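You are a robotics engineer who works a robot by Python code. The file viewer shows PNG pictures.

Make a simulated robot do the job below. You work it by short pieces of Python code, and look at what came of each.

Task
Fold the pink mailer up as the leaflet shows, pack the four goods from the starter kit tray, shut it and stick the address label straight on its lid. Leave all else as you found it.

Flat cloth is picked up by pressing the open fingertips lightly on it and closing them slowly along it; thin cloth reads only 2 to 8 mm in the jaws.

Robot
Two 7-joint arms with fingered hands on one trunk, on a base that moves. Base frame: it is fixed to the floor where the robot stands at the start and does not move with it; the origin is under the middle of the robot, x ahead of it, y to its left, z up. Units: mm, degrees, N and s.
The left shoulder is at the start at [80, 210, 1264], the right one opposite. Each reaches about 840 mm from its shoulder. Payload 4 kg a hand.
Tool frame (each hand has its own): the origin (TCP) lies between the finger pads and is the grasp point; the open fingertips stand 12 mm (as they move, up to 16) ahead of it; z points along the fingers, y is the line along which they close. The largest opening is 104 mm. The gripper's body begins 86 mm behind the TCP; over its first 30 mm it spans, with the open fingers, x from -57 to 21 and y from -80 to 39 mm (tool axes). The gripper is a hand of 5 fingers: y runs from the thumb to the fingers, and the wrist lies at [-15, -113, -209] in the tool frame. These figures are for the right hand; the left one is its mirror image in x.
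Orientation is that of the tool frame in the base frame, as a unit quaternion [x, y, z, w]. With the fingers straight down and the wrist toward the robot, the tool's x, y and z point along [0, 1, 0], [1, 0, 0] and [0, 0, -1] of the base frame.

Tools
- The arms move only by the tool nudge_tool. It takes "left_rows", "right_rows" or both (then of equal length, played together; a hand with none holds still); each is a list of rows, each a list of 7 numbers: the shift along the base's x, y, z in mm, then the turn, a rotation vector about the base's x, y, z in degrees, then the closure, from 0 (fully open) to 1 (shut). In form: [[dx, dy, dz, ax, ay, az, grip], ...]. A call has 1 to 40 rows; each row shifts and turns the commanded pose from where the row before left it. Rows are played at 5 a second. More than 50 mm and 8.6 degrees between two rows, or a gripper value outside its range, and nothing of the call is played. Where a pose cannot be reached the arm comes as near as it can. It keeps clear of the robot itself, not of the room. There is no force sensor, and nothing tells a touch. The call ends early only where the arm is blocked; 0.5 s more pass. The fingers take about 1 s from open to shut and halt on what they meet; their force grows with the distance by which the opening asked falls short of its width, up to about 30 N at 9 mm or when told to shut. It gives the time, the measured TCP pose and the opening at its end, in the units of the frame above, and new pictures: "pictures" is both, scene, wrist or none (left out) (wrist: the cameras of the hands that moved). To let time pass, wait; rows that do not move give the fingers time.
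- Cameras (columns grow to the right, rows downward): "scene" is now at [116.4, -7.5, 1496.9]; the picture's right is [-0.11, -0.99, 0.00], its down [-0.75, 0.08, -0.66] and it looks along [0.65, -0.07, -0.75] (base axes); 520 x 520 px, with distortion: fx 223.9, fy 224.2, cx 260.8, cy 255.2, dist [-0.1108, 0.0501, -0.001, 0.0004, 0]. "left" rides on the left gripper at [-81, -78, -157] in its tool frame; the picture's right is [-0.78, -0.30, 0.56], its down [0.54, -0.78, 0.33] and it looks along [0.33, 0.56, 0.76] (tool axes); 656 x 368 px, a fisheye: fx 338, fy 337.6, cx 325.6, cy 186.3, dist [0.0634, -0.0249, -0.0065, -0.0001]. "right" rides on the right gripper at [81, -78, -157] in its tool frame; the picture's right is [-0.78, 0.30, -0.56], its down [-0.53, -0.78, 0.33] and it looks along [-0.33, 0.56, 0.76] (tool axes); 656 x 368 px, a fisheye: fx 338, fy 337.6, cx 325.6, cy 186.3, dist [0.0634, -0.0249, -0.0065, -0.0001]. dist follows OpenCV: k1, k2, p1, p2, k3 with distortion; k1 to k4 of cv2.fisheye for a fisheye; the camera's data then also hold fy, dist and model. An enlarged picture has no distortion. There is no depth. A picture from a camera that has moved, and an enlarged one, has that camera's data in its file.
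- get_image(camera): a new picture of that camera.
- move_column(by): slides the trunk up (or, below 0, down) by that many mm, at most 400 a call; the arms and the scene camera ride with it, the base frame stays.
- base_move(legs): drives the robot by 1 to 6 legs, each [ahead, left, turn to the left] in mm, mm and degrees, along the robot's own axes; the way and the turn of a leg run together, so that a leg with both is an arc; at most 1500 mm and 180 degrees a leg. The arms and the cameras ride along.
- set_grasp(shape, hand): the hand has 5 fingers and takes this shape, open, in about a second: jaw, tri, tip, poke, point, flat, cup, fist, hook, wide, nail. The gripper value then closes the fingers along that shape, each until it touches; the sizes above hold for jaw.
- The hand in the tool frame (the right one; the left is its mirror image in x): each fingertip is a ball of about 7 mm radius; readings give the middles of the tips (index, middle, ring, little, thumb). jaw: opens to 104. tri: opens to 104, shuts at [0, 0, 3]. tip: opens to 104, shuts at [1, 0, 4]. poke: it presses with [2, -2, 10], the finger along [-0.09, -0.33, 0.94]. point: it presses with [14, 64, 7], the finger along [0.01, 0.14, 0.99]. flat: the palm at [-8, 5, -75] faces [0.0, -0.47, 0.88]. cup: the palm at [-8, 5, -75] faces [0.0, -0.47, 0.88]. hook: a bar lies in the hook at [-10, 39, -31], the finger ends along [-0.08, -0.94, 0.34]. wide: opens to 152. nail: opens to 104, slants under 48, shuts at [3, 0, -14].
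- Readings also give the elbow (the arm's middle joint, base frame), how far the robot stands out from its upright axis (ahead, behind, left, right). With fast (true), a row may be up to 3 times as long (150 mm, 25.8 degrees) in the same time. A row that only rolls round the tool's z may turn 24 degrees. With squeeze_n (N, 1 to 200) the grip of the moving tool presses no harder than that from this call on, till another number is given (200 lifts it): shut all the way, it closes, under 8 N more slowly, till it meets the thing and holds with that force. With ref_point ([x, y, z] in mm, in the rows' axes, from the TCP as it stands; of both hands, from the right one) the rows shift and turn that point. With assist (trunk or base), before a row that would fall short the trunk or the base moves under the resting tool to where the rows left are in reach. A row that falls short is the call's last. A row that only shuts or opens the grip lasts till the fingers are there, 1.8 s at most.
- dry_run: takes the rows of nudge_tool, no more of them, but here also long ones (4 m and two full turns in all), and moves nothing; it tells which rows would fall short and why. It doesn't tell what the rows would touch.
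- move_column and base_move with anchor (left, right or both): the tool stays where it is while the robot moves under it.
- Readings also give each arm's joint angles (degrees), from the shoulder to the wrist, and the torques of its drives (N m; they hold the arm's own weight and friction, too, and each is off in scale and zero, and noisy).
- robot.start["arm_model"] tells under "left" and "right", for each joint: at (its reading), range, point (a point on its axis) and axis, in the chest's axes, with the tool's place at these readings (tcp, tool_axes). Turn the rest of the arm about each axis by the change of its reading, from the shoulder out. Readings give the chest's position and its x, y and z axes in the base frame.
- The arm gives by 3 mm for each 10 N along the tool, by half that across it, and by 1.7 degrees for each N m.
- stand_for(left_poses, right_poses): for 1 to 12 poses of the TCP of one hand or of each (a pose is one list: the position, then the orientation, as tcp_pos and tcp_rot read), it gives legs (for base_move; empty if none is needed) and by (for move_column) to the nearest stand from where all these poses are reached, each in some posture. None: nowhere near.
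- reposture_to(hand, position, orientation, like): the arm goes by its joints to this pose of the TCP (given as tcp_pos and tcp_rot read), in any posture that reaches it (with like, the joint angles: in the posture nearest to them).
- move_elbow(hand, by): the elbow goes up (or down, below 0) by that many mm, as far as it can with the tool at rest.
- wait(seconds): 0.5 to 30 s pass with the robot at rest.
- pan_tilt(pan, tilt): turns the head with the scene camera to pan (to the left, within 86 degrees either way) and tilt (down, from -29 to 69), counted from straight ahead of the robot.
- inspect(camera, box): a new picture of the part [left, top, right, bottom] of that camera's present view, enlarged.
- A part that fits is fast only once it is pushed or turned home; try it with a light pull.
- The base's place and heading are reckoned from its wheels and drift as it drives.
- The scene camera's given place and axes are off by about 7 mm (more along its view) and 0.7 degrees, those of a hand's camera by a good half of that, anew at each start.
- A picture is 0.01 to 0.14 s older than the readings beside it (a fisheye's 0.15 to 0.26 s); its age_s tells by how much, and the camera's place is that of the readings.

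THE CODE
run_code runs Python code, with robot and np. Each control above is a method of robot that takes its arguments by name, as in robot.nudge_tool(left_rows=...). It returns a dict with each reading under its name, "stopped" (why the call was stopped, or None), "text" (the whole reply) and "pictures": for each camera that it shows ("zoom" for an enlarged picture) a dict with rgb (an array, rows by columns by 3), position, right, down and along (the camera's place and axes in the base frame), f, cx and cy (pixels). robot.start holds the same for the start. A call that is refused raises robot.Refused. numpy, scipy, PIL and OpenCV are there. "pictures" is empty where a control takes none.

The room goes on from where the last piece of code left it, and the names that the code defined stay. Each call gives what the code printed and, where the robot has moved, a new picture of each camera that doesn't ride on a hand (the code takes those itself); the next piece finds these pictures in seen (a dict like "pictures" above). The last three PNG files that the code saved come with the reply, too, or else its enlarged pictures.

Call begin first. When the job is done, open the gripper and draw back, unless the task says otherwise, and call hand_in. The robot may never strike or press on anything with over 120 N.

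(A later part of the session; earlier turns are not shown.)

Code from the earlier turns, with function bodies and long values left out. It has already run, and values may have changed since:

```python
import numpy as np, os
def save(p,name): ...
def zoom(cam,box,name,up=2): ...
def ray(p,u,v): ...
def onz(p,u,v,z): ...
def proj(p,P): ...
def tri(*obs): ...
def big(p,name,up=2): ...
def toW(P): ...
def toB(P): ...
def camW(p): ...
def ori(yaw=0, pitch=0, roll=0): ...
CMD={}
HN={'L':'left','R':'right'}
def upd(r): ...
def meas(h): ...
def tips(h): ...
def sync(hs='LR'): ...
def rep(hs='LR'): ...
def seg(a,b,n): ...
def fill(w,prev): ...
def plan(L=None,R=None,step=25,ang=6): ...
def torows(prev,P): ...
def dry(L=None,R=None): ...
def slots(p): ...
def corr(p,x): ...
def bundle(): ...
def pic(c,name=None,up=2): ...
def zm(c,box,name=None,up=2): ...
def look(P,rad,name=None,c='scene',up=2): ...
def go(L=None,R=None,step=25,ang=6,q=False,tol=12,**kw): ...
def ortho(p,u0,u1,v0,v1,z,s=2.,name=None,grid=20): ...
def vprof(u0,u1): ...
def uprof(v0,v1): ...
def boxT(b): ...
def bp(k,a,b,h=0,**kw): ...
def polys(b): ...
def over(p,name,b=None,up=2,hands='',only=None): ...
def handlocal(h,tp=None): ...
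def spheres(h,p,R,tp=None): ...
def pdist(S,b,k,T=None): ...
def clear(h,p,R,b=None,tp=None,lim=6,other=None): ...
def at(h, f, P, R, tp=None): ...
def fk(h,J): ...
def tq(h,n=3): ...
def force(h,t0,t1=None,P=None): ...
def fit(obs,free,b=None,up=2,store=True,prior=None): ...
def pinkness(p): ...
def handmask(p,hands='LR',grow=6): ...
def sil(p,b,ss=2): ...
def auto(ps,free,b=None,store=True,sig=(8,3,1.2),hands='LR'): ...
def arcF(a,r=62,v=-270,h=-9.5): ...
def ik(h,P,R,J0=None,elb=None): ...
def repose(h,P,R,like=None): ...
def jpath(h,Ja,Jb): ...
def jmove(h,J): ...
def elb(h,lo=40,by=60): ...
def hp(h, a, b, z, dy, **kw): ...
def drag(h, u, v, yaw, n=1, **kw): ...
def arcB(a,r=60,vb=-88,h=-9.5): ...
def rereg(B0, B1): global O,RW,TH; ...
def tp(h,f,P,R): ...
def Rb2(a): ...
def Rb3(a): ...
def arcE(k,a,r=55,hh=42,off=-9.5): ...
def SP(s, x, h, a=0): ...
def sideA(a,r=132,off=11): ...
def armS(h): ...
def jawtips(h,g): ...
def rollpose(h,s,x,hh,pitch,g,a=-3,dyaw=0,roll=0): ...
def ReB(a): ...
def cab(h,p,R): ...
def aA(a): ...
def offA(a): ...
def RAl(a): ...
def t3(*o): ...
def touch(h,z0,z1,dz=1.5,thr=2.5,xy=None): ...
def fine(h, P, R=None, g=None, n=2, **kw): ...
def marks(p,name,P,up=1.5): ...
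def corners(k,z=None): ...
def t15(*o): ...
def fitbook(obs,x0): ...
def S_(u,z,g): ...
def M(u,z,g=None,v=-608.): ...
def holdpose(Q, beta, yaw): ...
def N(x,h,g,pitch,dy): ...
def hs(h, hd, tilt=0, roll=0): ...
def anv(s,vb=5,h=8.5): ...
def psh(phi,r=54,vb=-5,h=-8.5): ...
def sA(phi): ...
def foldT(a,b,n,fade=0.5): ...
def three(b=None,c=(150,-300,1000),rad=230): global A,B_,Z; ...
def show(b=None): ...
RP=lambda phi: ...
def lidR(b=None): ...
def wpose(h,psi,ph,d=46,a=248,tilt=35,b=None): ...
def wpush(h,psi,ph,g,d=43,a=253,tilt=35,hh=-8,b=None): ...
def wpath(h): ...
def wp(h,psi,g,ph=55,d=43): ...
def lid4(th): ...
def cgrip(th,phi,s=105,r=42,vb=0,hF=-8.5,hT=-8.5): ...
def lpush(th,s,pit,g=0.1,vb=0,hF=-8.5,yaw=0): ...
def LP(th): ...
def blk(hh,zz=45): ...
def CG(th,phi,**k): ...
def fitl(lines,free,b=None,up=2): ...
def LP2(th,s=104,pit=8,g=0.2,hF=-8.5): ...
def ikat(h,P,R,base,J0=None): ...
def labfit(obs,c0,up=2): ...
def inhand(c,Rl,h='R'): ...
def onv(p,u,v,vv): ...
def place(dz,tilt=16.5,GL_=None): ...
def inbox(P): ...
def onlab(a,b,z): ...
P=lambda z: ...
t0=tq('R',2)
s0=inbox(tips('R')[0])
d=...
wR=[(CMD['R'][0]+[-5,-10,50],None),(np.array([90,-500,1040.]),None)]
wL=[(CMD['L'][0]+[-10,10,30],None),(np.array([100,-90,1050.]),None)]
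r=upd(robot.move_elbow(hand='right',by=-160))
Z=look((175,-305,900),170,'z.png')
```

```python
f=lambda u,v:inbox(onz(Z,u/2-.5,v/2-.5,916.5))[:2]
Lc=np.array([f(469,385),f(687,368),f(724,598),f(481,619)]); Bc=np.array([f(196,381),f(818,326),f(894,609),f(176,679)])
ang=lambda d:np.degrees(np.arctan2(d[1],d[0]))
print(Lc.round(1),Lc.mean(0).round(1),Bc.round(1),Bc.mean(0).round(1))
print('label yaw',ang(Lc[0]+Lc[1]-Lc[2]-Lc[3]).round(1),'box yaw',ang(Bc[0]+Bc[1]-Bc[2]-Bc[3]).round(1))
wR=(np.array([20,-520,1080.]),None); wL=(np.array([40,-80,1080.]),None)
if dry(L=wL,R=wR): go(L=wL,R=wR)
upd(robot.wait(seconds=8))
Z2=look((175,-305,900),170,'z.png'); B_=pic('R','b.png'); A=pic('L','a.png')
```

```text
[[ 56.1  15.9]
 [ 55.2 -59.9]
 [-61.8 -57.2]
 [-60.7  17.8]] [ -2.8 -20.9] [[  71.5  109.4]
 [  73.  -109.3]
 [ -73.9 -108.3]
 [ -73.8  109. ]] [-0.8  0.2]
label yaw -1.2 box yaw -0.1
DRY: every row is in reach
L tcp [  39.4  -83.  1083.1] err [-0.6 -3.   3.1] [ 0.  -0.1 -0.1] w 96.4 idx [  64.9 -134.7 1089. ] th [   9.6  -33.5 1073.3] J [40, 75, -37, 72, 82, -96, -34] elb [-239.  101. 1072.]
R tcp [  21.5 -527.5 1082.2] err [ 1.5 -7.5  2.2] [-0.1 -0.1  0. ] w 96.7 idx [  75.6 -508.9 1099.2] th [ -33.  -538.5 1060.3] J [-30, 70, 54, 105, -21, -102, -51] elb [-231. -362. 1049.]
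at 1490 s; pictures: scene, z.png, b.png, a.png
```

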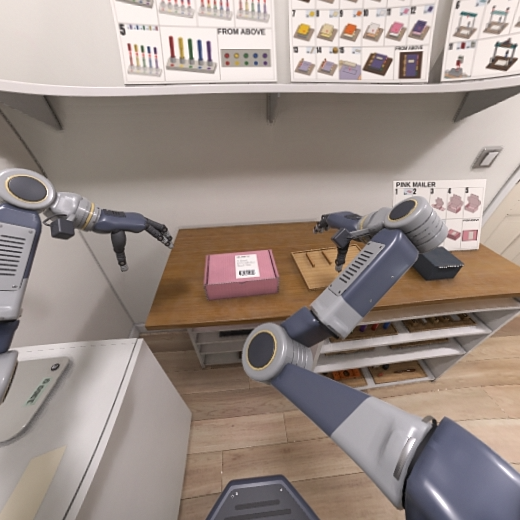

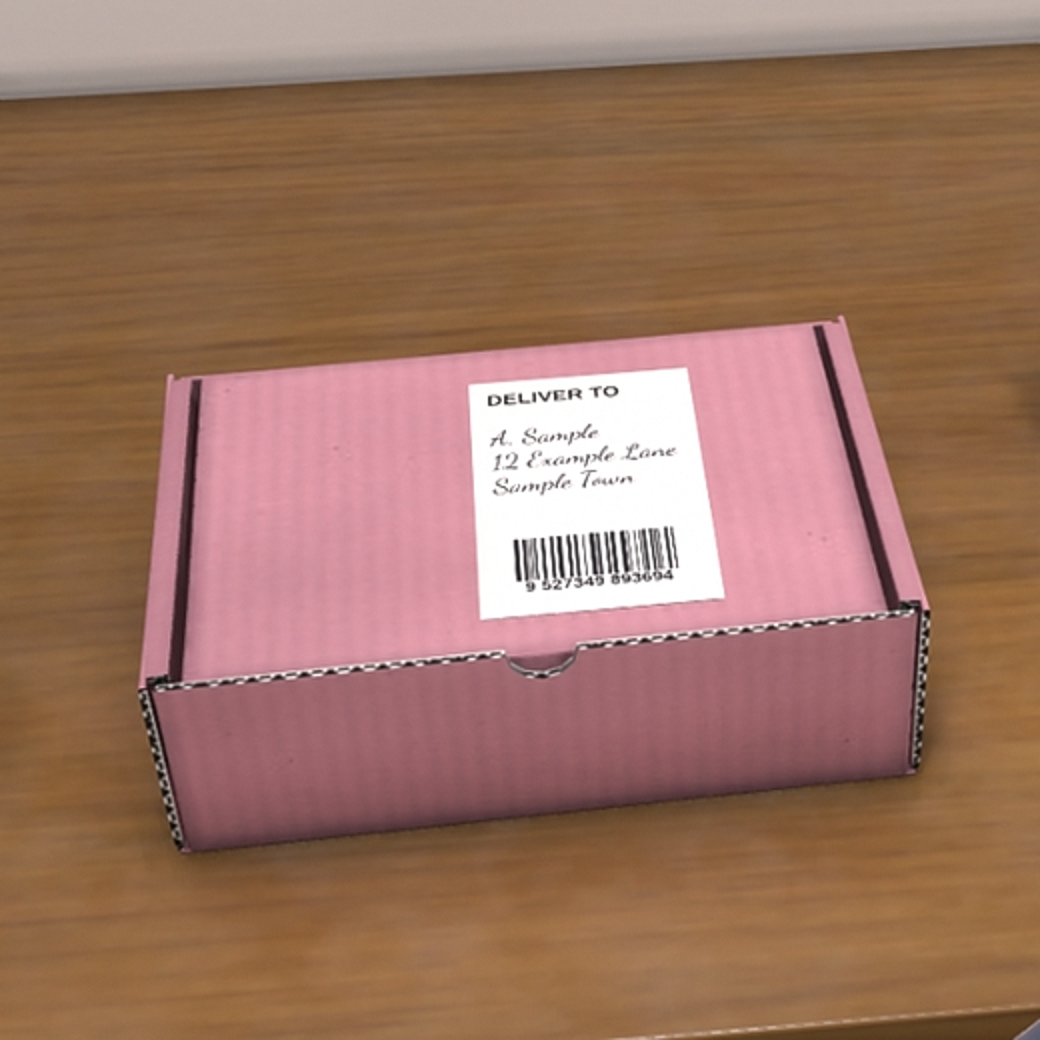

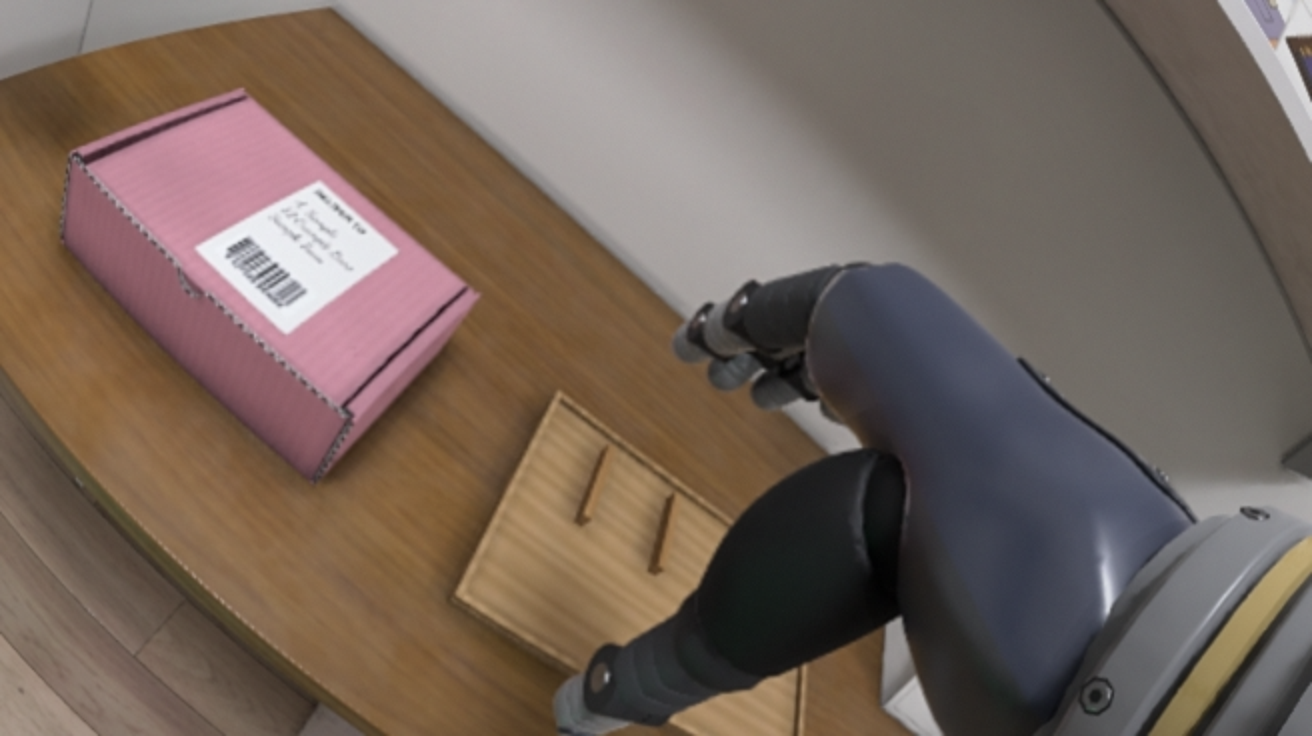

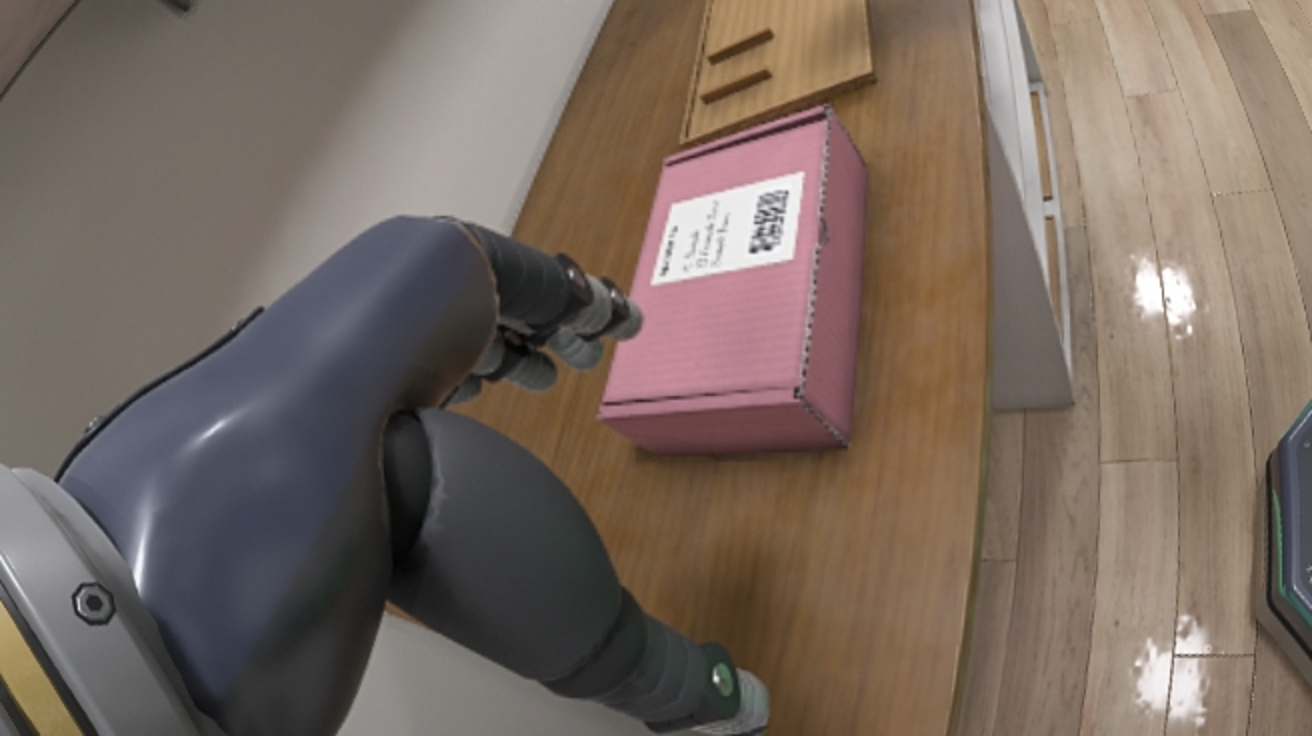

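Request:
hand_in()

```text
Handed in.
```

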